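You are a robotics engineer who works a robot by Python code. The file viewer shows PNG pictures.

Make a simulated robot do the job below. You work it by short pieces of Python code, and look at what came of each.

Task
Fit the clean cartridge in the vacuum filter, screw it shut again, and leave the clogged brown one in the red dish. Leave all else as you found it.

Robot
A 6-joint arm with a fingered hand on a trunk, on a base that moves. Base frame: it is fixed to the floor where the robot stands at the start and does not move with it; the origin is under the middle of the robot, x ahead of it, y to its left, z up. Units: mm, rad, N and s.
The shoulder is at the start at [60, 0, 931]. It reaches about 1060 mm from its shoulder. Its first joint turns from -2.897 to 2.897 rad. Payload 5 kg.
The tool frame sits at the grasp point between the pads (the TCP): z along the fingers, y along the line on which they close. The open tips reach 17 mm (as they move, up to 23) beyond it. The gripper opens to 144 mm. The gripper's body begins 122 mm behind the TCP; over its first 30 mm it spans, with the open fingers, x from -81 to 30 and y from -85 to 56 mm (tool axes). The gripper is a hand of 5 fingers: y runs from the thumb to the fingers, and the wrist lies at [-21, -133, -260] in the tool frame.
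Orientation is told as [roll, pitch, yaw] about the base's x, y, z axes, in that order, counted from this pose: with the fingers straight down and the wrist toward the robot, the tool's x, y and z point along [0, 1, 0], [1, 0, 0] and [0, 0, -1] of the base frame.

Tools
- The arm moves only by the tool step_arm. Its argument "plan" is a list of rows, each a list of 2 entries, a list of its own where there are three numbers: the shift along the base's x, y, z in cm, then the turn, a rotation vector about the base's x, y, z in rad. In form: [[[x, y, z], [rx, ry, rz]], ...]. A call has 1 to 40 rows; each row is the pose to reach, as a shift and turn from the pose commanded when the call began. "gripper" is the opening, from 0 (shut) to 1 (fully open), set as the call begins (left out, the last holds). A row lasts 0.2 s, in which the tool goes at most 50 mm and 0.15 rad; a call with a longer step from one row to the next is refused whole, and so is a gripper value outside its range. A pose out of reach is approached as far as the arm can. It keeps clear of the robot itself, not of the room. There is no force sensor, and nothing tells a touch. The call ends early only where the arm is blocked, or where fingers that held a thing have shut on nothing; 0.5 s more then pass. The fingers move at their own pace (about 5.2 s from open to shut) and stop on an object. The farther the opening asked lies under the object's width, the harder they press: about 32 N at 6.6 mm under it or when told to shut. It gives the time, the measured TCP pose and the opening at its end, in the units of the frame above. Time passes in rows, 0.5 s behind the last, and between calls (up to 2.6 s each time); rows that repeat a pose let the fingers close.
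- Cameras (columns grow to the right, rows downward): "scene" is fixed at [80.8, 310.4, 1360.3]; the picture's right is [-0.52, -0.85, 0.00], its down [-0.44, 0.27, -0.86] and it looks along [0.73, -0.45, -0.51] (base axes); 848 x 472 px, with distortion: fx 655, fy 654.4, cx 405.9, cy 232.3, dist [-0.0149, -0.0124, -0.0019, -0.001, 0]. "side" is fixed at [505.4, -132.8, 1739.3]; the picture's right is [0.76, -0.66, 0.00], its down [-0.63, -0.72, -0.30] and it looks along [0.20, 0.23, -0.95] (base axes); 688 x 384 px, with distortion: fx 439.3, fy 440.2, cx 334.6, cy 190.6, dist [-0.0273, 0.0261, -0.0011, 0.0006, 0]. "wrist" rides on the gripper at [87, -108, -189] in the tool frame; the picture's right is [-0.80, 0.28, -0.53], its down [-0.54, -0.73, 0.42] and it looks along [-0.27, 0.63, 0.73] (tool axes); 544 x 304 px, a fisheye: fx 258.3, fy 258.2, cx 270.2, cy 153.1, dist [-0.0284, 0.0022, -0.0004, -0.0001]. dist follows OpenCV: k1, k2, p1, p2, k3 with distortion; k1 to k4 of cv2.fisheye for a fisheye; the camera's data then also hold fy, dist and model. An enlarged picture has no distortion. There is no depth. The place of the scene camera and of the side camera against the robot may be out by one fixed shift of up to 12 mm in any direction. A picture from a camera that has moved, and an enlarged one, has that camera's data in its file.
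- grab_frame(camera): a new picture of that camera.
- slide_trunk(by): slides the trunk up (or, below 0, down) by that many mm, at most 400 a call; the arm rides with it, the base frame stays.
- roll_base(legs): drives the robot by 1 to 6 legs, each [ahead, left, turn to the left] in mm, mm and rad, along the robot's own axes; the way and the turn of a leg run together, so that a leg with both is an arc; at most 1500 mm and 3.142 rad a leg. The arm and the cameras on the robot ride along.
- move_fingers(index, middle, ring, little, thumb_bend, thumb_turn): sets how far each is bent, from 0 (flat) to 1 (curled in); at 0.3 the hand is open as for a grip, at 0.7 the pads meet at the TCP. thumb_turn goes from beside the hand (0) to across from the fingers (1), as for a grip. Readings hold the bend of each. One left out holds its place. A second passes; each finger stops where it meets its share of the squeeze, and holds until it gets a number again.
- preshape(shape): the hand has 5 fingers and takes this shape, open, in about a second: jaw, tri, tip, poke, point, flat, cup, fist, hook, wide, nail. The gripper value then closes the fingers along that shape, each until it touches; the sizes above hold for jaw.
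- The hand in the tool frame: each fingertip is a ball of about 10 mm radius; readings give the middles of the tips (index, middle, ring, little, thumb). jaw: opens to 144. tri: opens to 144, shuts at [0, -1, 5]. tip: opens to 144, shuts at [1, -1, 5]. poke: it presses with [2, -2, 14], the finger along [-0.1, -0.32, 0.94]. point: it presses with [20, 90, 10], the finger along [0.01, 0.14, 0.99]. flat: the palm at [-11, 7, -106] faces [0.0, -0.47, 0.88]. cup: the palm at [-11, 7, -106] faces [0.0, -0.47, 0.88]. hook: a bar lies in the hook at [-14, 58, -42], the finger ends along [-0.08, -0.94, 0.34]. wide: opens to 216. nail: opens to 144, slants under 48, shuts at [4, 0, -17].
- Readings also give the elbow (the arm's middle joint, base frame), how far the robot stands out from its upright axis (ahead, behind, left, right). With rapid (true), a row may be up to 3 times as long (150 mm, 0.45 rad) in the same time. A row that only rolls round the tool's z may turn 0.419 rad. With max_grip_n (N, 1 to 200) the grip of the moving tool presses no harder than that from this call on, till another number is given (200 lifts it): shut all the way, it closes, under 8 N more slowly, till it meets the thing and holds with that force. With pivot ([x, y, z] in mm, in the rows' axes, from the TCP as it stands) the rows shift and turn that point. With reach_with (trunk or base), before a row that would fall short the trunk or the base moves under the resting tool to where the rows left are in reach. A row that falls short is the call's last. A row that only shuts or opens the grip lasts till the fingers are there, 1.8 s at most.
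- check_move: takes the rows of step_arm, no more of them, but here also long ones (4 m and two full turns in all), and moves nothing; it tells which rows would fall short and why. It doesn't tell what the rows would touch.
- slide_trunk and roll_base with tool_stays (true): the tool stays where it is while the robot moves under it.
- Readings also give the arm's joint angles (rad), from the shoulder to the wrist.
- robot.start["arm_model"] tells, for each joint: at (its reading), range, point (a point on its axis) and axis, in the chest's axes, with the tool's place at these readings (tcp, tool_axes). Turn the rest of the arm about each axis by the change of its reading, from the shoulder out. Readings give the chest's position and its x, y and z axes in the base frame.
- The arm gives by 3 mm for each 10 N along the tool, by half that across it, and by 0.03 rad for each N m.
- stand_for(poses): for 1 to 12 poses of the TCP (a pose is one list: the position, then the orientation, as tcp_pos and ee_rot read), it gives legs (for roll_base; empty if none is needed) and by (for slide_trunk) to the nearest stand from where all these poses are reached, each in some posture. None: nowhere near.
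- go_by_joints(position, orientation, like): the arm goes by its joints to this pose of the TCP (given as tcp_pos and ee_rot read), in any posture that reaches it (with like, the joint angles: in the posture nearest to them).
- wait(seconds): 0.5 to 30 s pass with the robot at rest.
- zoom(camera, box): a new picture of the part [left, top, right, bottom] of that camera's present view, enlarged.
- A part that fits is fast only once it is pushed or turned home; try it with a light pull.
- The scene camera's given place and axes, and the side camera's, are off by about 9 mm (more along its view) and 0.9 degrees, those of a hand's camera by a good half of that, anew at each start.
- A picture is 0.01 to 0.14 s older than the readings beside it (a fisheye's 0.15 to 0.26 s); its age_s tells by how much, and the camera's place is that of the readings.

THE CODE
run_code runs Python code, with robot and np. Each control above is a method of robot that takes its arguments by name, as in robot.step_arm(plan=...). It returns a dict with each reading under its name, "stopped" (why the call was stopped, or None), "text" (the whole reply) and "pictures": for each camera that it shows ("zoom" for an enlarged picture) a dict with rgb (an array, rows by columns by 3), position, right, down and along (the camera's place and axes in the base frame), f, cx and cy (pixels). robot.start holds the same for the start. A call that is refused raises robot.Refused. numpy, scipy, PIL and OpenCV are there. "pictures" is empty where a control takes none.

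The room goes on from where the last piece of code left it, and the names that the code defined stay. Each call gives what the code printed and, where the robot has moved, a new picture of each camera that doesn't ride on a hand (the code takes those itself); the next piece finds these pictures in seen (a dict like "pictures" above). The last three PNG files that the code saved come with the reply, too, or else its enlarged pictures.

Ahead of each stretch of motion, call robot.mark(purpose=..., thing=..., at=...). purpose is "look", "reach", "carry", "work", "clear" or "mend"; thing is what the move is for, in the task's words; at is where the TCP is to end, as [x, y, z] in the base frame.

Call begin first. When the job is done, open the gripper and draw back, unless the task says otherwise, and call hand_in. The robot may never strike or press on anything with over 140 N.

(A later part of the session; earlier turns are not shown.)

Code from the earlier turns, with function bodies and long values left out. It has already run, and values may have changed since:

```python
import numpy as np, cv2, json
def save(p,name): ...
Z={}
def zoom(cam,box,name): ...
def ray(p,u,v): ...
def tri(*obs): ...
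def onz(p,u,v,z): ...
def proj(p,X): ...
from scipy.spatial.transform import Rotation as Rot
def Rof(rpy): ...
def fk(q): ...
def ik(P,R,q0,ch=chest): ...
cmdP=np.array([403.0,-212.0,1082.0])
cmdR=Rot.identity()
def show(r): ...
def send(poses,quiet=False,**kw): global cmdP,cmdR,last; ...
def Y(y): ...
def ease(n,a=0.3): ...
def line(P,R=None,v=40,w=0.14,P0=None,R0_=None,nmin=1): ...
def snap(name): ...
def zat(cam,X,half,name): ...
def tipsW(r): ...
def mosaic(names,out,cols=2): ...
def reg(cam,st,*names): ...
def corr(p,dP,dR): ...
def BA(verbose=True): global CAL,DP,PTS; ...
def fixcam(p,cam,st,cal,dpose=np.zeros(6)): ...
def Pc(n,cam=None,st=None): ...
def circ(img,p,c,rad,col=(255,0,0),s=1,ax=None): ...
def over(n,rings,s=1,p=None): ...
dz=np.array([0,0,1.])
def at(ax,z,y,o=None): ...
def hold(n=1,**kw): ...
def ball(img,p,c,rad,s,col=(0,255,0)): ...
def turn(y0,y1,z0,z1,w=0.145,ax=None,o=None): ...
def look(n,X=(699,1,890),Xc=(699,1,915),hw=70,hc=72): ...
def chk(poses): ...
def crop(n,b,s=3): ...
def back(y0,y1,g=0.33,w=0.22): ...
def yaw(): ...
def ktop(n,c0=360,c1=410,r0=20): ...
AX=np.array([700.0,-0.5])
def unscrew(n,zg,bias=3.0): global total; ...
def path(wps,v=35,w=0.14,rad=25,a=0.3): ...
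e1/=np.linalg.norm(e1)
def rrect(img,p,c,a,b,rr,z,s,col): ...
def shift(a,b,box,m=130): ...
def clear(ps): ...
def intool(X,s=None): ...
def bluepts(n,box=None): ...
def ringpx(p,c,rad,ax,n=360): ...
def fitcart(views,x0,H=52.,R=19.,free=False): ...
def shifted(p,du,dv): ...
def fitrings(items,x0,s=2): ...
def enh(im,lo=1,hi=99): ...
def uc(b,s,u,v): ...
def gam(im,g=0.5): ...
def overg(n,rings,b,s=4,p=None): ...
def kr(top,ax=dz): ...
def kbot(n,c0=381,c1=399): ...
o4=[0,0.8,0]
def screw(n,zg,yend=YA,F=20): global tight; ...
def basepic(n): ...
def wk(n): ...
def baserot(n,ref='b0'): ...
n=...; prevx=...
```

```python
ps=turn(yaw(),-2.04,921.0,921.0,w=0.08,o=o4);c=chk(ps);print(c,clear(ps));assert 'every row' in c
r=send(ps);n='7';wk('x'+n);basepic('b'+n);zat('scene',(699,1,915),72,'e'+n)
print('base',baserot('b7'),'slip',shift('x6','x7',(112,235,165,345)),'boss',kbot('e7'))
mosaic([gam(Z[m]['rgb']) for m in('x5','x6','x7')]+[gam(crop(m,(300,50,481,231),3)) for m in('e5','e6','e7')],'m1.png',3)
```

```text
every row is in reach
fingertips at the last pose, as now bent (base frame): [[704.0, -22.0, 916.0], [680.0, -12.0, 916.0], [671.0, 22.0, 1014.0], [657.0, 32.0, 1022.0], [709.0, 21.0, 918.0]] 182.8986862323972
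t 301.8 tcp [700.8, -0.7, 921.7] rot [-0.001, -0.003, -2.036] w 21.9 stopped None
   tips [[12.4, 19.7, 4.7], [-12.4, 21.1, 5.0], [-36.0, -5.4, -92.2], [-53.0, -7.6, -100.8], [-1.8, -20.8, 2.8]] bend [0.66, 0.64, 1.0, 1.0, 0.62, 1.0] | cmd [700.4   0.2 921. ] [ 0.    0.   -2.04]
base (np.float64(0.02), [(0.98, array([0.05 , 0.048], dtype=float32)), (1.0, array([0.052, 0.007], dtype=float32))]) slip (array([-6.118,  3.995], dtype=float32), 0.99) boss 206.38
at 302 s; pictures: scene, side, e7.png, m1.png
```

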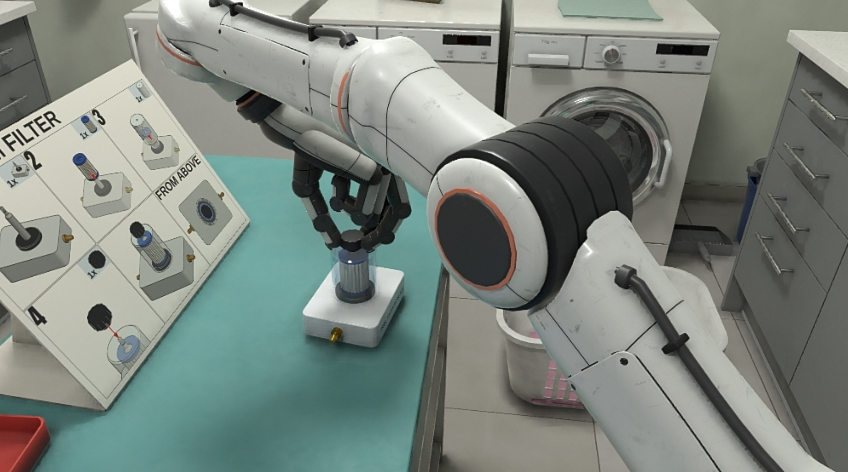

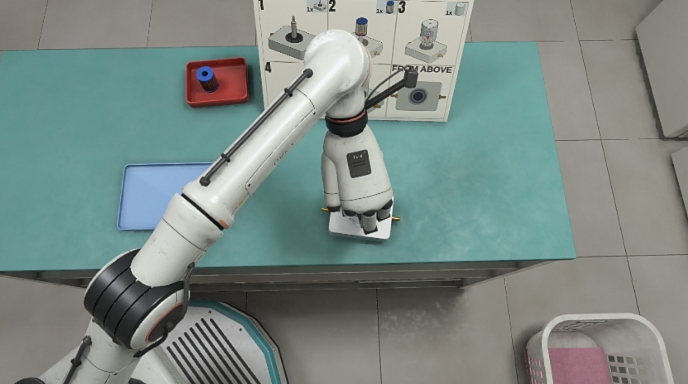

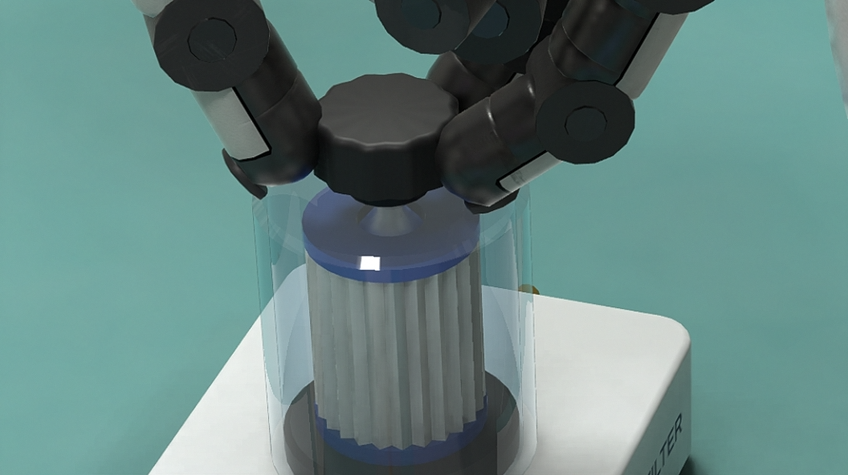

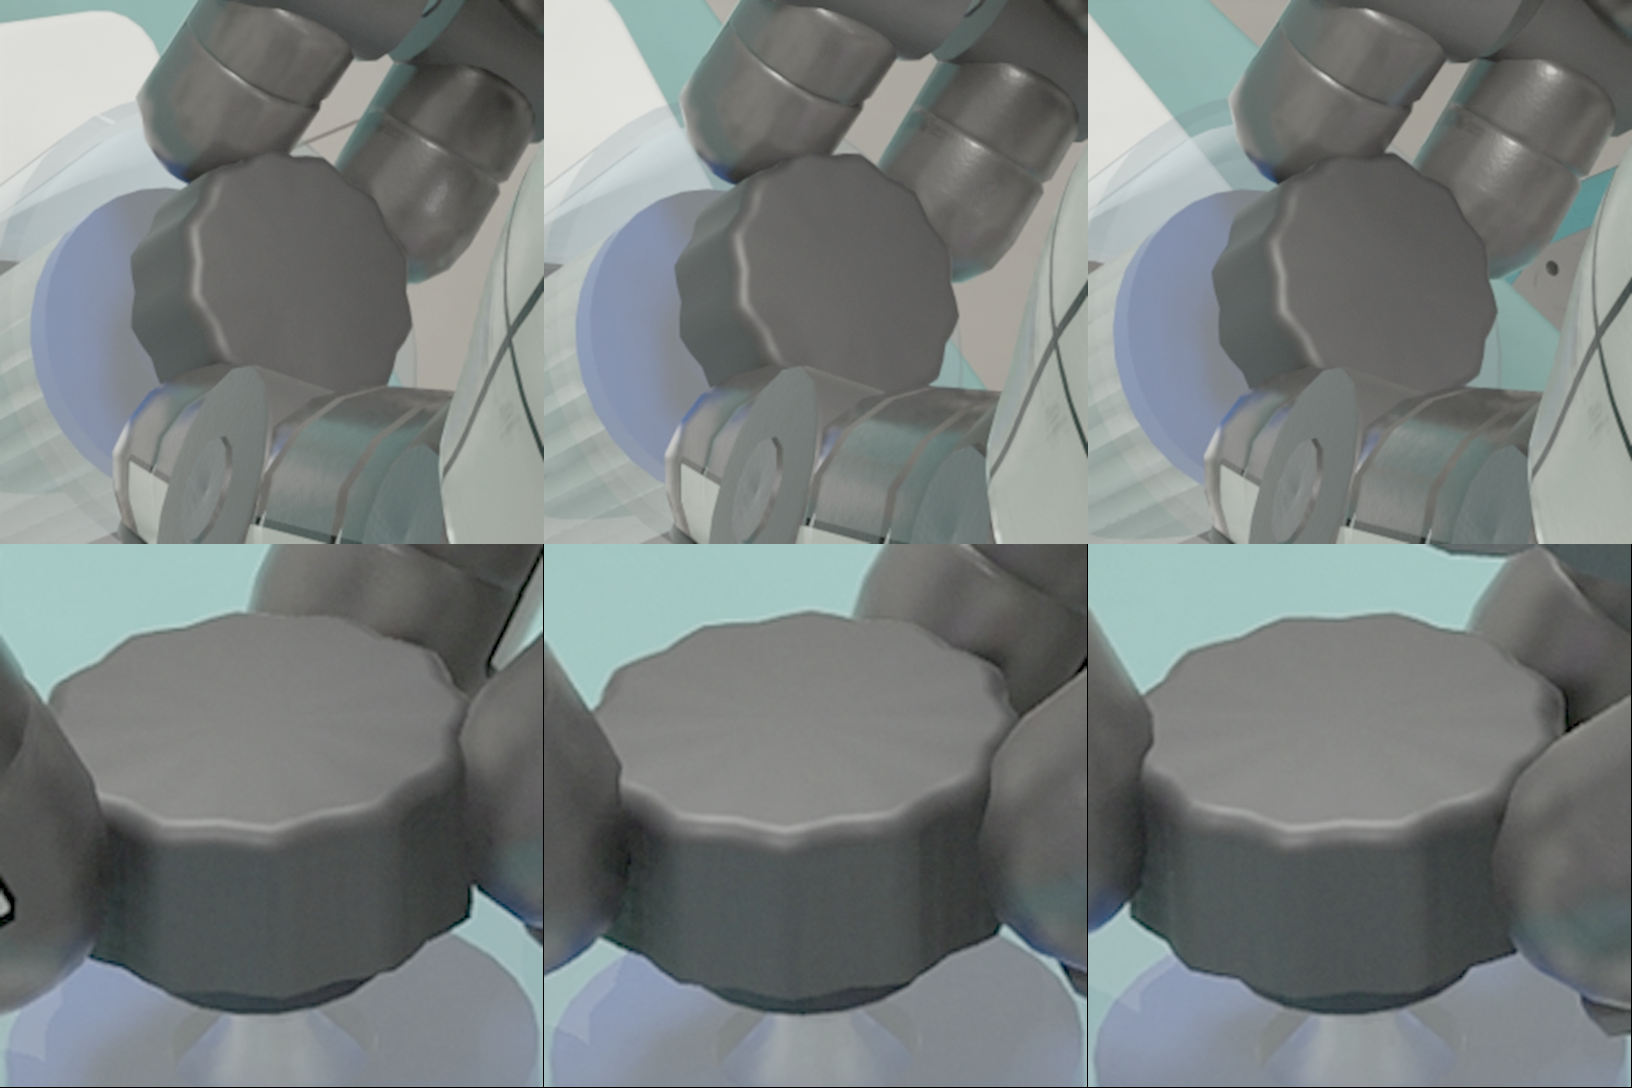

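```python
def lobe(n):
    g=cv2.GaussianBlur(Z[n]['rgb'].astype(np.float32),(0,0),1.2)[...,2]
    ys=np.arange(245,365);xs=[]
    for y_ in ys:
        row=g[y_,105:190];d=np.diff(row);j=np.argmin(d[1:-1])+1;xs.append(105+j+(d[j-1]-d[j+1])/(2*(d[j-1]-2*d[j]+d[j+1])+1e-9))
    t_=(ys-305)/60.;w_=2*np.pi*ys/66
    A=np.c_[np.ones_like(t_),t_,t_**2,np.cos(w_),np.sin(w_)];c_=np.linalg.lstsq(A,xs,rcond=None)[0]
    return round(np.degrees(np.arctan2(-c_[4],-c_[3]))/12%30,1)
print([lobe('x%d'%i) for i in range(8)])
robot.mark(purpose='work',thing='knob of the vacuum filter',at=[AX[0],AX[1],921])
r=send([(cmdP.copy(),cmdR)]+turn(yaw(),-0.6,cmdP[2],922.5,w=0.148,o=o4),gripper=0.31,quiet=True)
r=hold(1,gripper=0.0,max_grip_n=32);wk('x8')
r=send(turn(-0.6,-0.95,921.6,921.0,w=0.08,o=o4));wk('x9');basepic('b9');zat('scene',(699,1,915),72,'e9')
print(baserot('b9'),lobe('x8'),lobe('x9'))
mosaic([gam(Z[m]['rgb']) for m in('x8','x9')],'m1.png')
```

```text
[np.float64(19.9), np.float64(23.8), np.float64(24.8), np.float64(25.2), np.float64(25.6), np.float64(28.0), np.float64(2.0), np.float64(4.8)]
t 307.0 tcp [699.7, 0.6, 923.2] rot [-0.001, -0.004, -0.602] w 24.4 stopped None
   tips [[12.1, 20.3, 5.5], [-12.9, 20.8, 5.0], [-35.4, -9.6, -84.9], [-50.8, -11.5, -93.7], [-0.2, -23.3, 3.3]] bend [0.65, 0.65, 0.98, 0.99, 0.63, 1.0] | cmd [699.3  -0.  922.5] [ 0.   0.  -0.6]
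t 308.8 tcp [701.0, 1.4, 921.6] rot [-0.004, -0.001, -0.943] w 22.8 stopped None
   tips [[12.4, 18.8, 4.1], [-14.2, 19.7, 5.2], [-35.1, -6.2, -92.4], [-51.6, -7.7, -99.2], [-4.0, -21.6, 2.9]] bend [0.66, 0.64, 1.0, 1.0, 0.62, 1.0] | cmd [699.5   0.2 921. ] [ 0.    0.   -0.95]
(np.float64(-0.02), [(0.86, array([0.147, 0.112], dtype=float32)), (1.0, array([0.095, 0.19 ], dtype=float32))]) 13.0 2.5
at 309 s; pictures: scene, side, e9.png, m1.png
```

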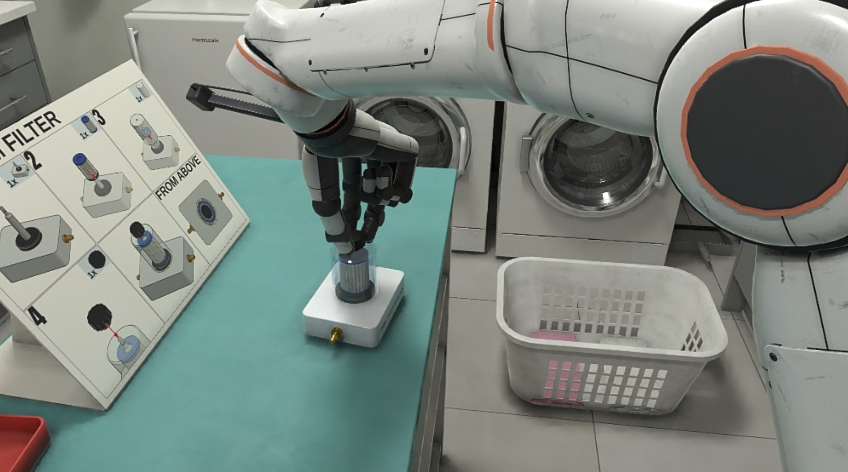

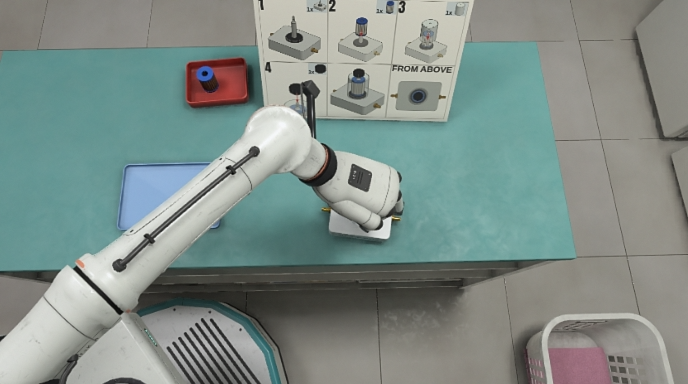

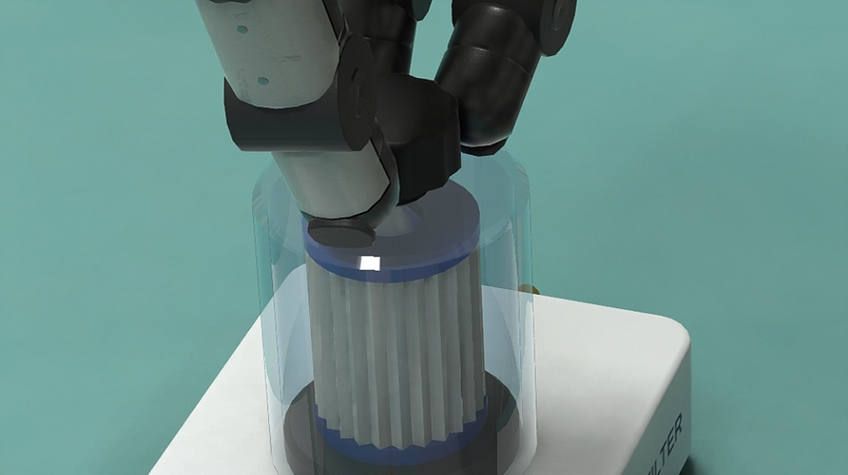

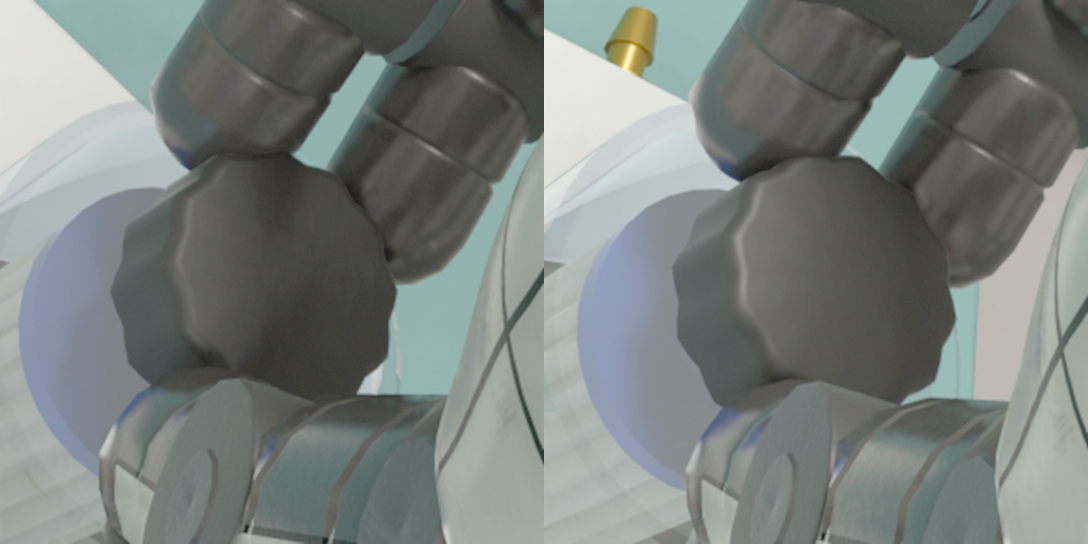

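```python
robot.mark(purpose='clear',thing='knob of the vacuum filter',at=[590,-100,1050])
r=send([(cmdP.copy(),cmdR)],gripper=0.31)
P=cmdP.copy()
r=send(path([([P[0],P[1],1000],-0.95),([590,-100,1050],-0.5)],v=35,rad=35),gripper=0.8)
zat('scene',(699,1,915),72,'f1');basepic('bf');print('boss edge',kbot('f1'),'start',kbot('c3'),baserot('bf'))
zoom('side',[160,45,275,115],'f_d');zoom('side',[305,175,420,245],'f_f')
mosaic(['s_d','f_d','s_f','f_f'],'m1.png');zoom('scene',[280,215,430,360],'f_b');save(Z['f1'],'f1.png')
```

```text
t 310.3 tcp [700.7, 2.0, 919.5] rot [-0.006, 0.001, -0.951] w 45.2 stopped None
   tips [[13.3, 32.3, 5.7], [-12.5, 33.1, 5.9], [-35.3, -9.6, -83.6], [-51.8, -12.5, -88.8], [-0.6, -34.2, 4.4]] bend [0.57, 0.57, 0.97, 0.97, 0.58, 1.0] | cmd [699.5   0.2 921. ] [ 0.    0.   -0.95]
t 313.1 tcp [589.5, -98.9, 1049.9] rot [-0.004, -0.001, -0.501] w 116.5 stopped None
   tips [[12.5, 67.2, 6.3], [-12.1, 68.2, 6.4], [-35.5, -10.8, -77.3], [-52.8, -11.7, -87.7], [0.3, -69.0, 4.5]] bend [0.38, 0.38, 0.95, 0.96, 0.38, 0.99] | cmd [ 590. -100. 1050.] [ 0.   0.  -0.5]
boss edge 205.93 start 206.68 (np.float64(-0.02), [(0.85, array([0.17 , 0.118], dtype=float32)), (1.0, array([0.139, 0.209], dtype=float32))])
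f_d {'position': array([ 505.4, -132.8, 1739.3]), 'right': array([ 0.755, -0.655,  0.   ]), 'down': array([-0.626, -0.721, -0.298]), 'along': array([ 0.196,  0.225, -0.955]), 'f': 2385.5, 'cx': 982.8, 'cy': 792.3, 'age_s': 0.054}
f_f {'position': array([ 505.4, -132.8, 1739.3]), 'right': array([ 0.755, -0.655,  0.   ]), 'down': array([-0.626, -0.721, -0.298]), 'along': array([ 0.196,  0.225, -0.955]), 'f': 2399.6, 'cx': 191.3, 'cy': 85.1, 'age_s': 0.054}
f_b {'position': array([  80.8,  310.4, 1360.3]), 'right': array([-0.521, -0.854,  0.   ]), 'down': array([-0.436,  0.266, -0.86 ]), 'along': array([ 0.734, -0.448, -0.511]), 'f': 2140.5, 'cx': 590.3, 'cy': 56.5, 'age_s': 0.112}
at 313 s; pictures: scene, side, m1.png, f_b.png, f1.png
```

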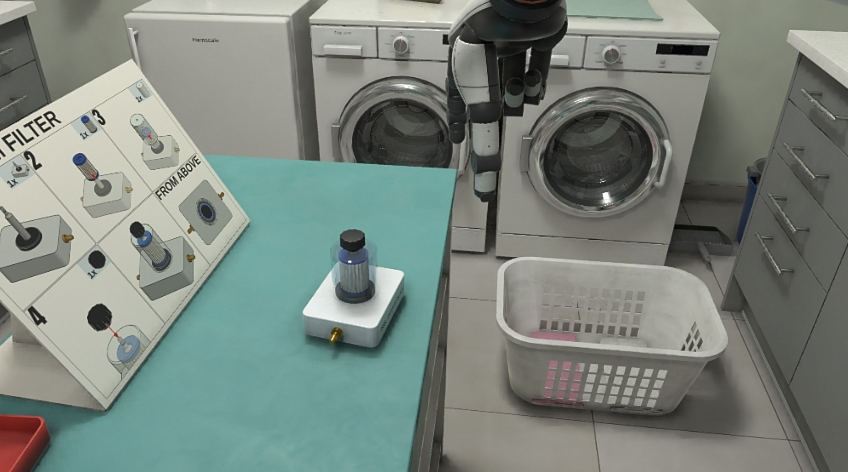

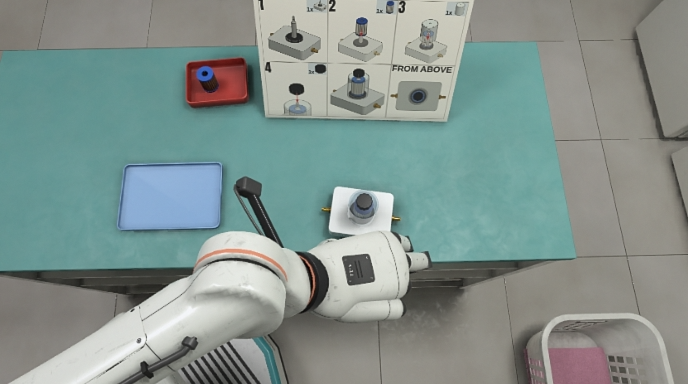

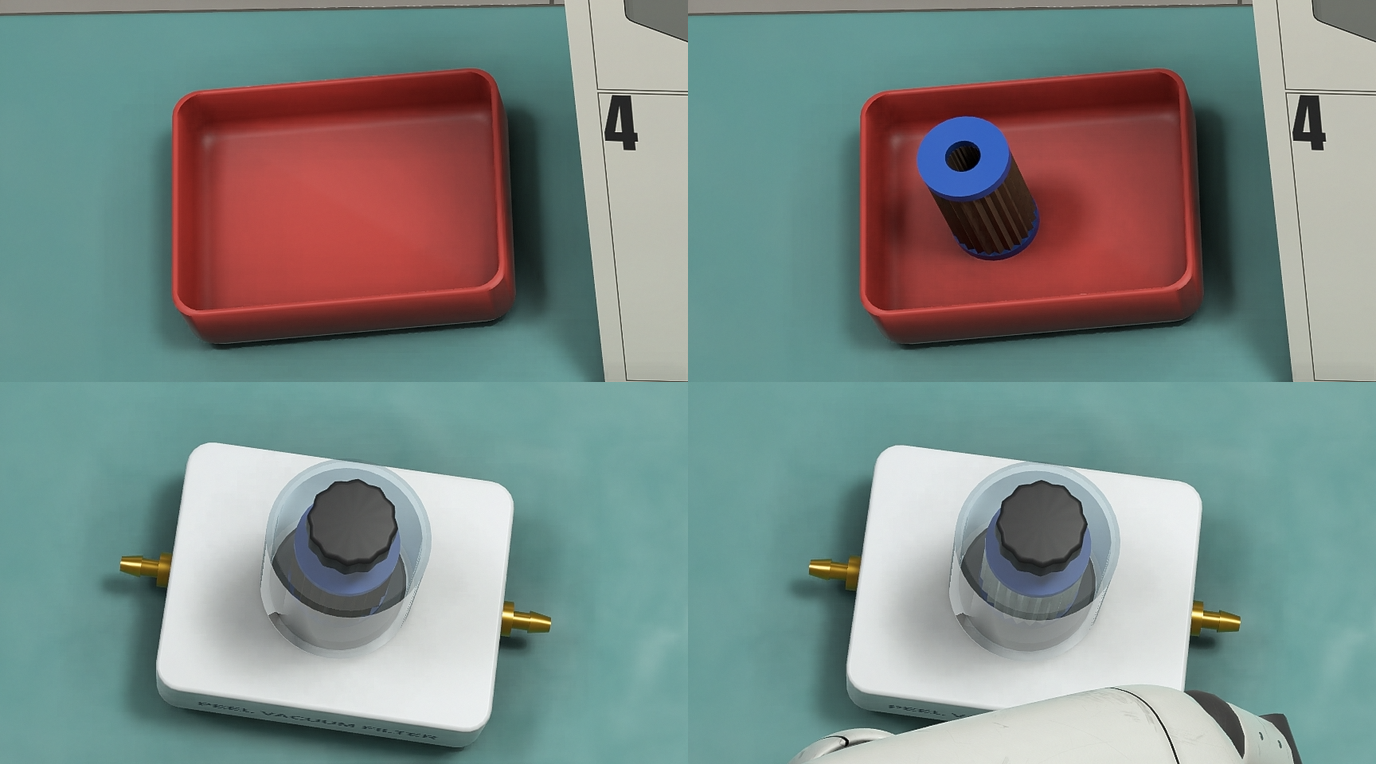

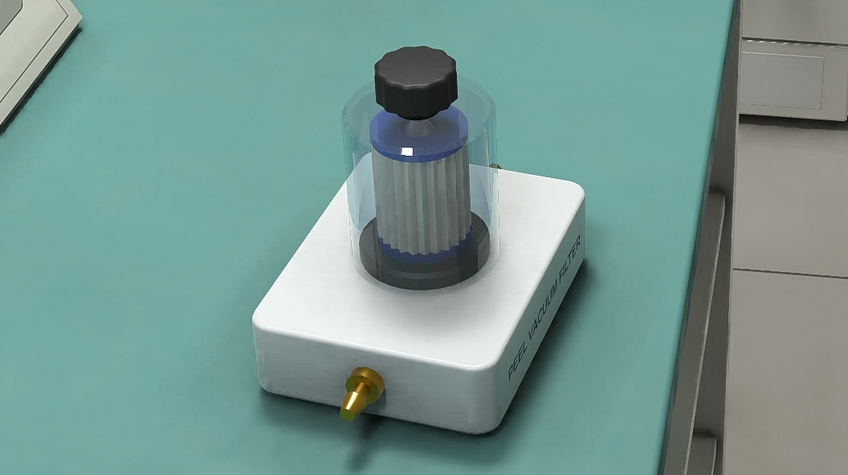

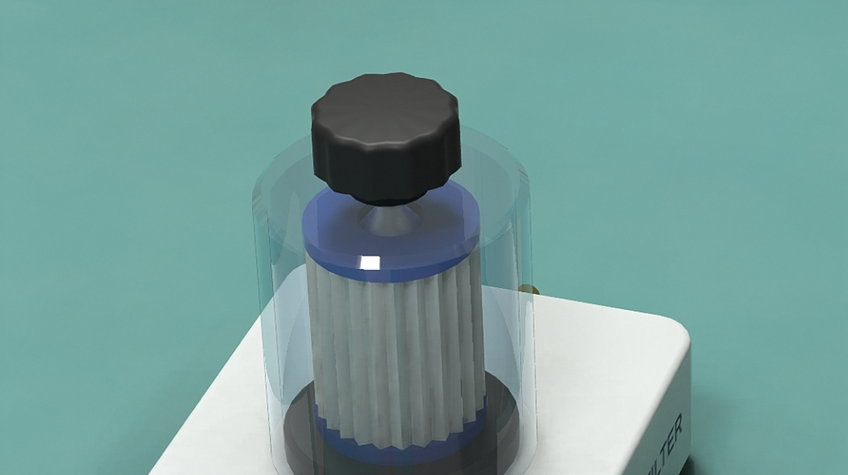

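```python
def edge(n,c0,c1,r0,r1):
    im=Z[n]['rgb'].astype(float)[:,c0:c1].mean((1,2));j=r0+np.argmax(np.diff(im[r0:r1]))
    lo,hi=im[j-4:j-2].mean(),im[j+4:j+6].mean();return round(j-2.5+np.sum((hi-im[j-2:j+4])/(hi-lo)),2)
print({n:edge(n,381,399,195,215) for n in('c3','c42','e3','e5','e7','f1')})
zoom('scene',[285,225,425,303],'f_c')
print('knob',shift('c_f','f_c',(325,20,490,170)),'seat',shift('c_f','f_c',(295,380,330,450)),shift('c_f','f_c',(515,350,550,440)),'bowl',shift('c_f','f_c',(370,208,405,235)))
mosaic([gam(crop(m,(300,50,481,231),4)) for m in('e7','f1')],'m1.png')
```

```text
{'c3': np.float64(206.82), 'c42': np.float64(205.96), 'e3': np.float64(206.33), 'e5': np.float64(206.45), 'e7': np.float64(206.55), 'f1': np.float64(206.13)}
f_c {'position': array([  80.8,  310.4, 1360.3]), 'right': array([-0.521, -0.854,  0.   ]), 'down': array([-0.436,  0.266, -0.86 ]), 'along': array([ 0.734, -0.448, -0.511]), 'f': 3964.6, 'cx': 732.2, 'cy': 45.4, 'age_s': 0.112}
knob (array([ 2.933, -0.962], dtype=float32), 0.95) seat (array([ 3.081, -1.053], dtype=float32), 0.99) (array([ 3.022, -0.791], dtype=float32), 0.98) bowl (array([ 5.093, -0.072], dtype=float32), 0.99)
at 313 s; pictures: f_c.png, m1.png
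```

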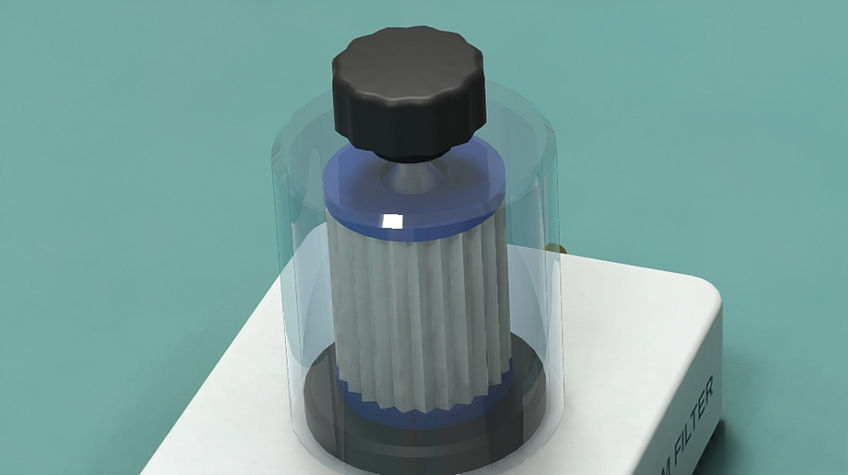

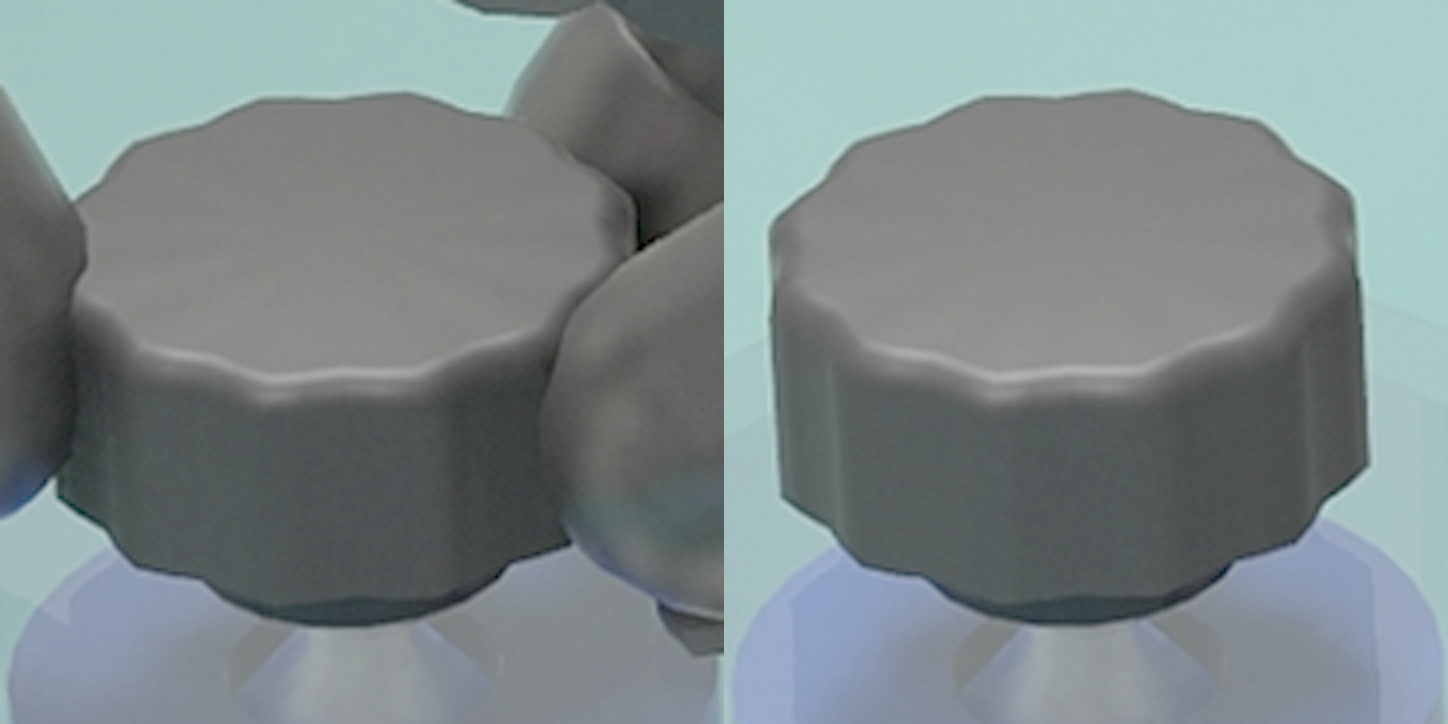

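```python
for n in('c43','c44','e3','e4','e5','e6','e7','e9','f1'):
    print(n,'bowl glint',shift('c42',n,(352,250,388,275)),'seat',shift('c42',n,(278,390,312,455))[0],shift('c42',n,(495,365,530,440))[0],'cart',shift('c42',n,(390,258,470,290))[0])
print('knob lower right',[(n,shift('f1',n,(408,180,440,210))) for n in('e7','e9')])
print('knob top',shift('f1','e7',(335,64,420,92)),'left',shift('f1','e7',(318,170,375,208)))
mosaic([gam(crop(m,(385,150,475,215),8)) for m in('e7','e9','f1','c3')],'m1.png')
```

```text
c43 bowl glint (array([0.044, 0.116], dtype=float32), 0.98) seat [-0.016  0.039] [-0.018 -0.016] cart [0.04  0.029]
c44 bowl glint (array([-0.   ,  0.097], dtype=float32), 0.99) seat [-0.029  0.012] [0.008 0.006] cart [0.148 0.075]
e3 bowl glint (array([0.01, 0.17], dtype=float32), 0.99) seat [-0.018  0.048] [ 0.015 -0.01 ] cart [0.026 0.048]
e4 bowl glint (array([0.013, 0.26 ], dtype=float32), 0.98) seat [-0.006  0.066] [ 0.007 -0.008] cart [0.048 0.07 ]
e5 bowl glint (array([0.037, 0.348], dtype=float32), 0.98) seat [0.004 0.091] [ 0.025 -0.027] cart [0.102 0.098]
e6 bowl glint (array([0.045, 0.392], dtype=float32), 0.97) seat [0.034 0.151] [ 0.052 -0.056] cart [0.057 0.114]
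e7 bowl glint (array([0.041, 0.439], dtype=float32), 0.97) seat [0.037 0.172] [ 0.062 -0.085] cart [-0.077  0.143]
e9 bowl glint (array([0.033, 0.436], dtype=float32), 0.97) seat [0.03  0.154] [ 0.039 -0.043] cart [0.259 0.186]
f1 bowl glint (array([-0.011,  0.098], dtype=float32), 0.99) seat [0.035 0.173] [ 0.056 -0.121] cart [0.06  0.091]
knob lower right [('e7', (array([-0.889,  0.937], dtype=float32), 0.99)), ('e9', (array([-0.869,  0.964], dtype=float32), 0.98))]
knob top (array([0.699, 0.384], dtype=float32), 0.98) left (array([-0.566, -0.128], dtype=float32), 0.99)
at 313 s; pictures: m1.png
```

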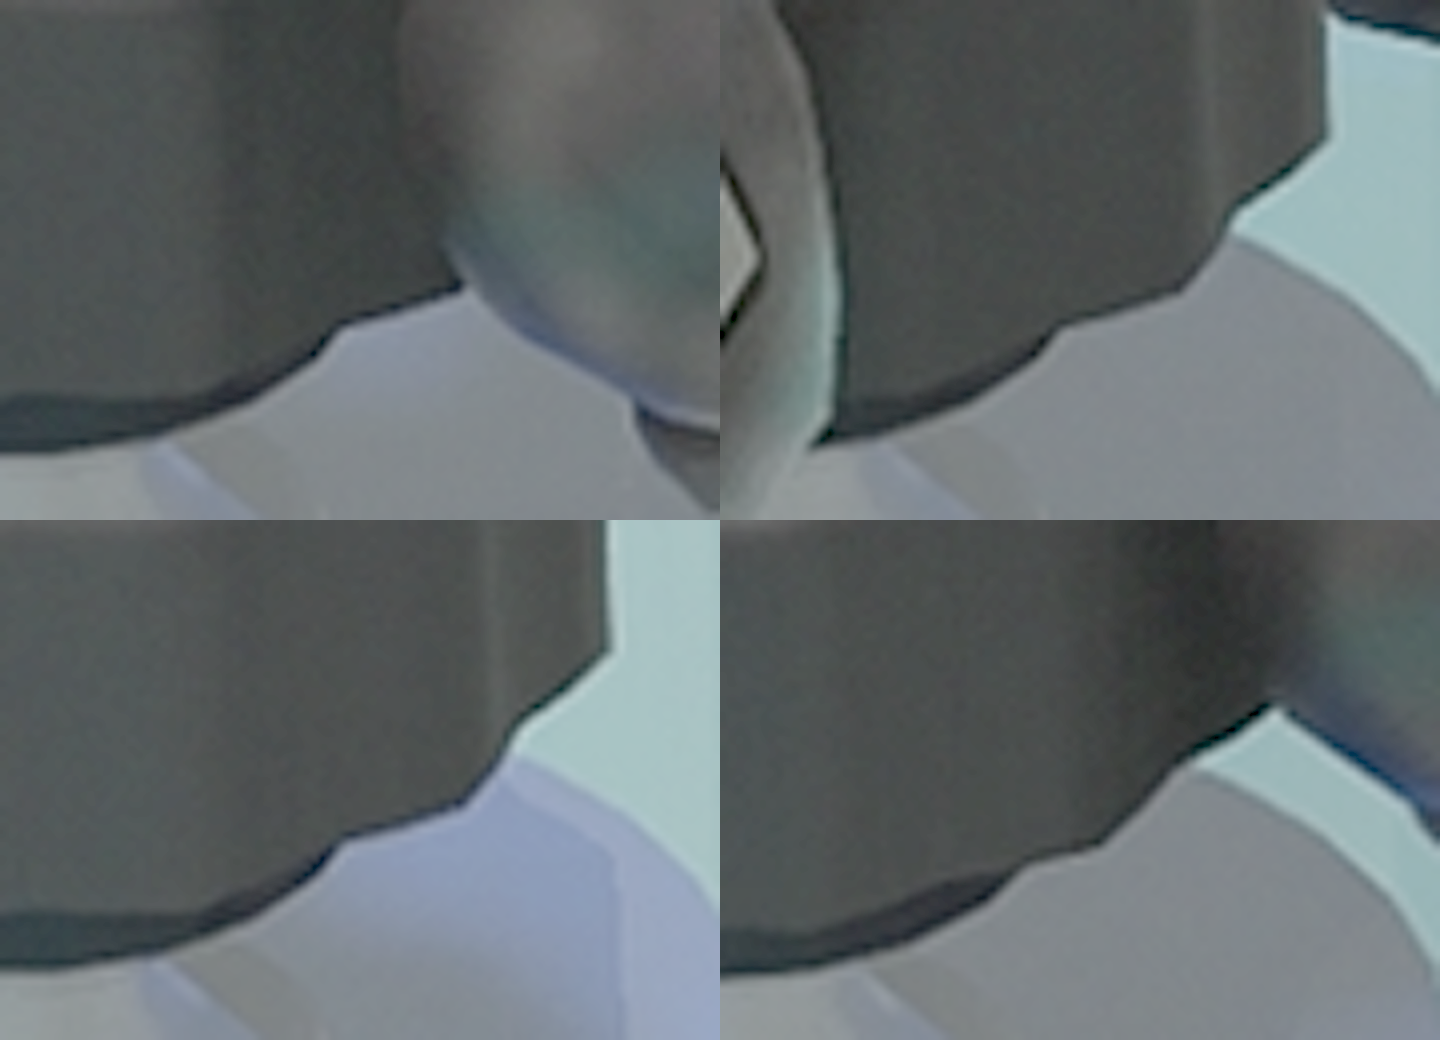

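```python
acc=[]
for i in range(12): acc.append(zat('scene',(699,1,915),72,'tmp')['rgb'].astype(np.float32))
Fm=np.mean(acc,0);print('grain',np.std(acc,0)[90:130,350:420].mean())
p=Pc('c42');Kc=onz(p,385,109,923.5);print(Kc)
rs=np.linspace(2,12.5,24);an=np.radians(np.arange(0,360,1.5))
UV=np.array([[proj(p,Kc+r_*np.array([np.cos(a),np.sin(a),0])) for a in an] for r_ in rs],np.float32)
def pol(im):
    g=im.astype(np.float32).mean(2);g=cv2.GaussianBlur(g,(0,0),1.0)/cv2.GaussianBlur(g,(0,0),4)-1
    q=cv2.remap(g,UV[...,0],UV[...,1],cv2.INTER_LINEAR);q-=q.mean(1,keepdims=True);return q*np.sqrt(rs)[:,None]
Pf=pol(Fm)
for n in('e7','e6','e5','c42'):
    Q=pol(Z[n]['rgb']);cc=np.array([np.corrcoef(np.roll(Q,k,1).ravel(),Pf.ravel())[0,1] for k in range(240)]);o=np.argsort(-cc)[:6]
    print(n,[(k*1.5,round(cc[k],2)) for k in o])
def st(im):
    g=cv2.resize(im[65:210,300:470].astype(np.float32).mean(2),None,fx=5,fy=5,interpolation=cv2.INTER_CUBIC);g=cv2.GaussianBlur(g,(0,0),3)/cv2.GaussianBlur(g,(0,0),25)
    return np.repeat(np.clip(128+(g-1)*1500,0,255).astype(np.uint8)[...,None],3,2)
mosaic([st(Z['e7']['rgb']),st(Fm)],'m1.png')
```

```text
grain 0.72024703
[699.5  -0.4 923.5]
e7 [(np.float64(0.0), np.float64(0.91)), (np.float64(1.5), np.float64(0.9)), (np.float64(358.5), np.float64(0.89)), (np.float64(3.0), np.float64(0.87)), (np.float64(357.0), np.float64(0.86)), (np.float64(4.5), np.float64(0.82))]
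e6 [(np.float64(349.5), np.float64(0.84)), (np.float64(348.0), np.float64(0.84)), (np.float64(351.0), np.float64(0.82)), (np.float64(346.5), np.float64(0.82)), (np.float64(352.5), np.float64(0.79)), (np.float64(345.0), np.float64(0.77))]
e5 [(np.float64(340.5), np.float64(0.64)), (np.float64(342.0), np.float64(0.64)), (np.float64(339.0), np.float64(0.63)), (np.float64(343.5), np.float64(0.61)), (np.float64(337.5), np.float64(0.6)), (np.float64(345.0), np.float64(0.58))]
c42 [(np.float64(9.0), np.float64(0.93)), (np.float64(10.5), np.float64(0.92)), (np.float64(7.5), np.float64(0.91)), (np.float64(12.0), np.float64(0.88)), (np.float64(6.0), np.float64(0.87)), (np.float64(339.0), np.float64(0.86))]
at 313 s; pictures: tmp.png, m1.png
```

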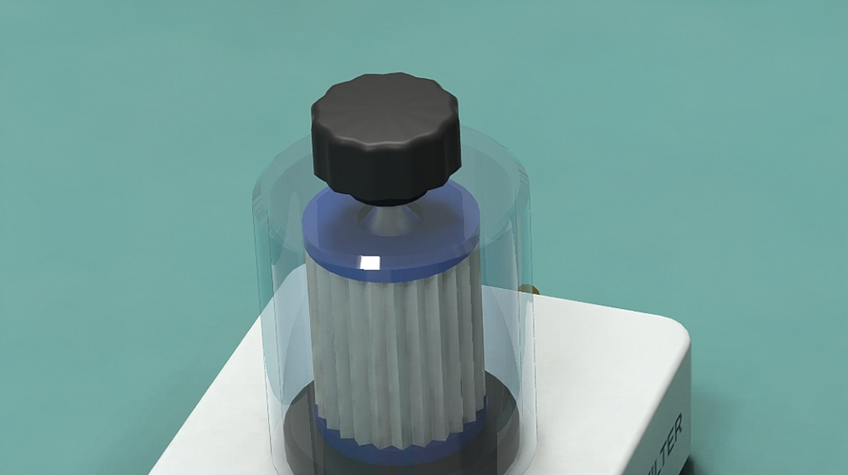

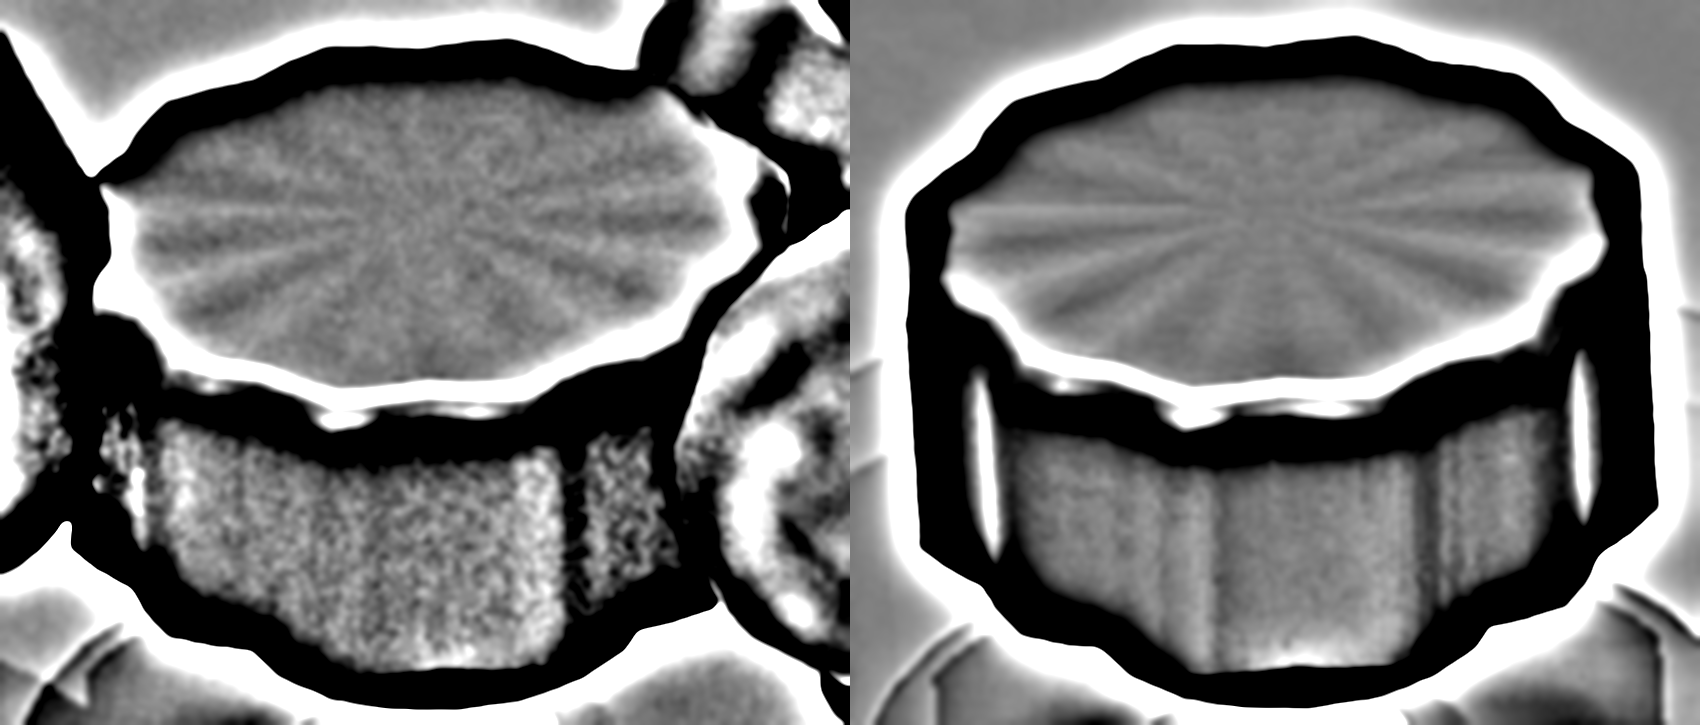

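Request:
hand_in()

```text
Handed in.
```

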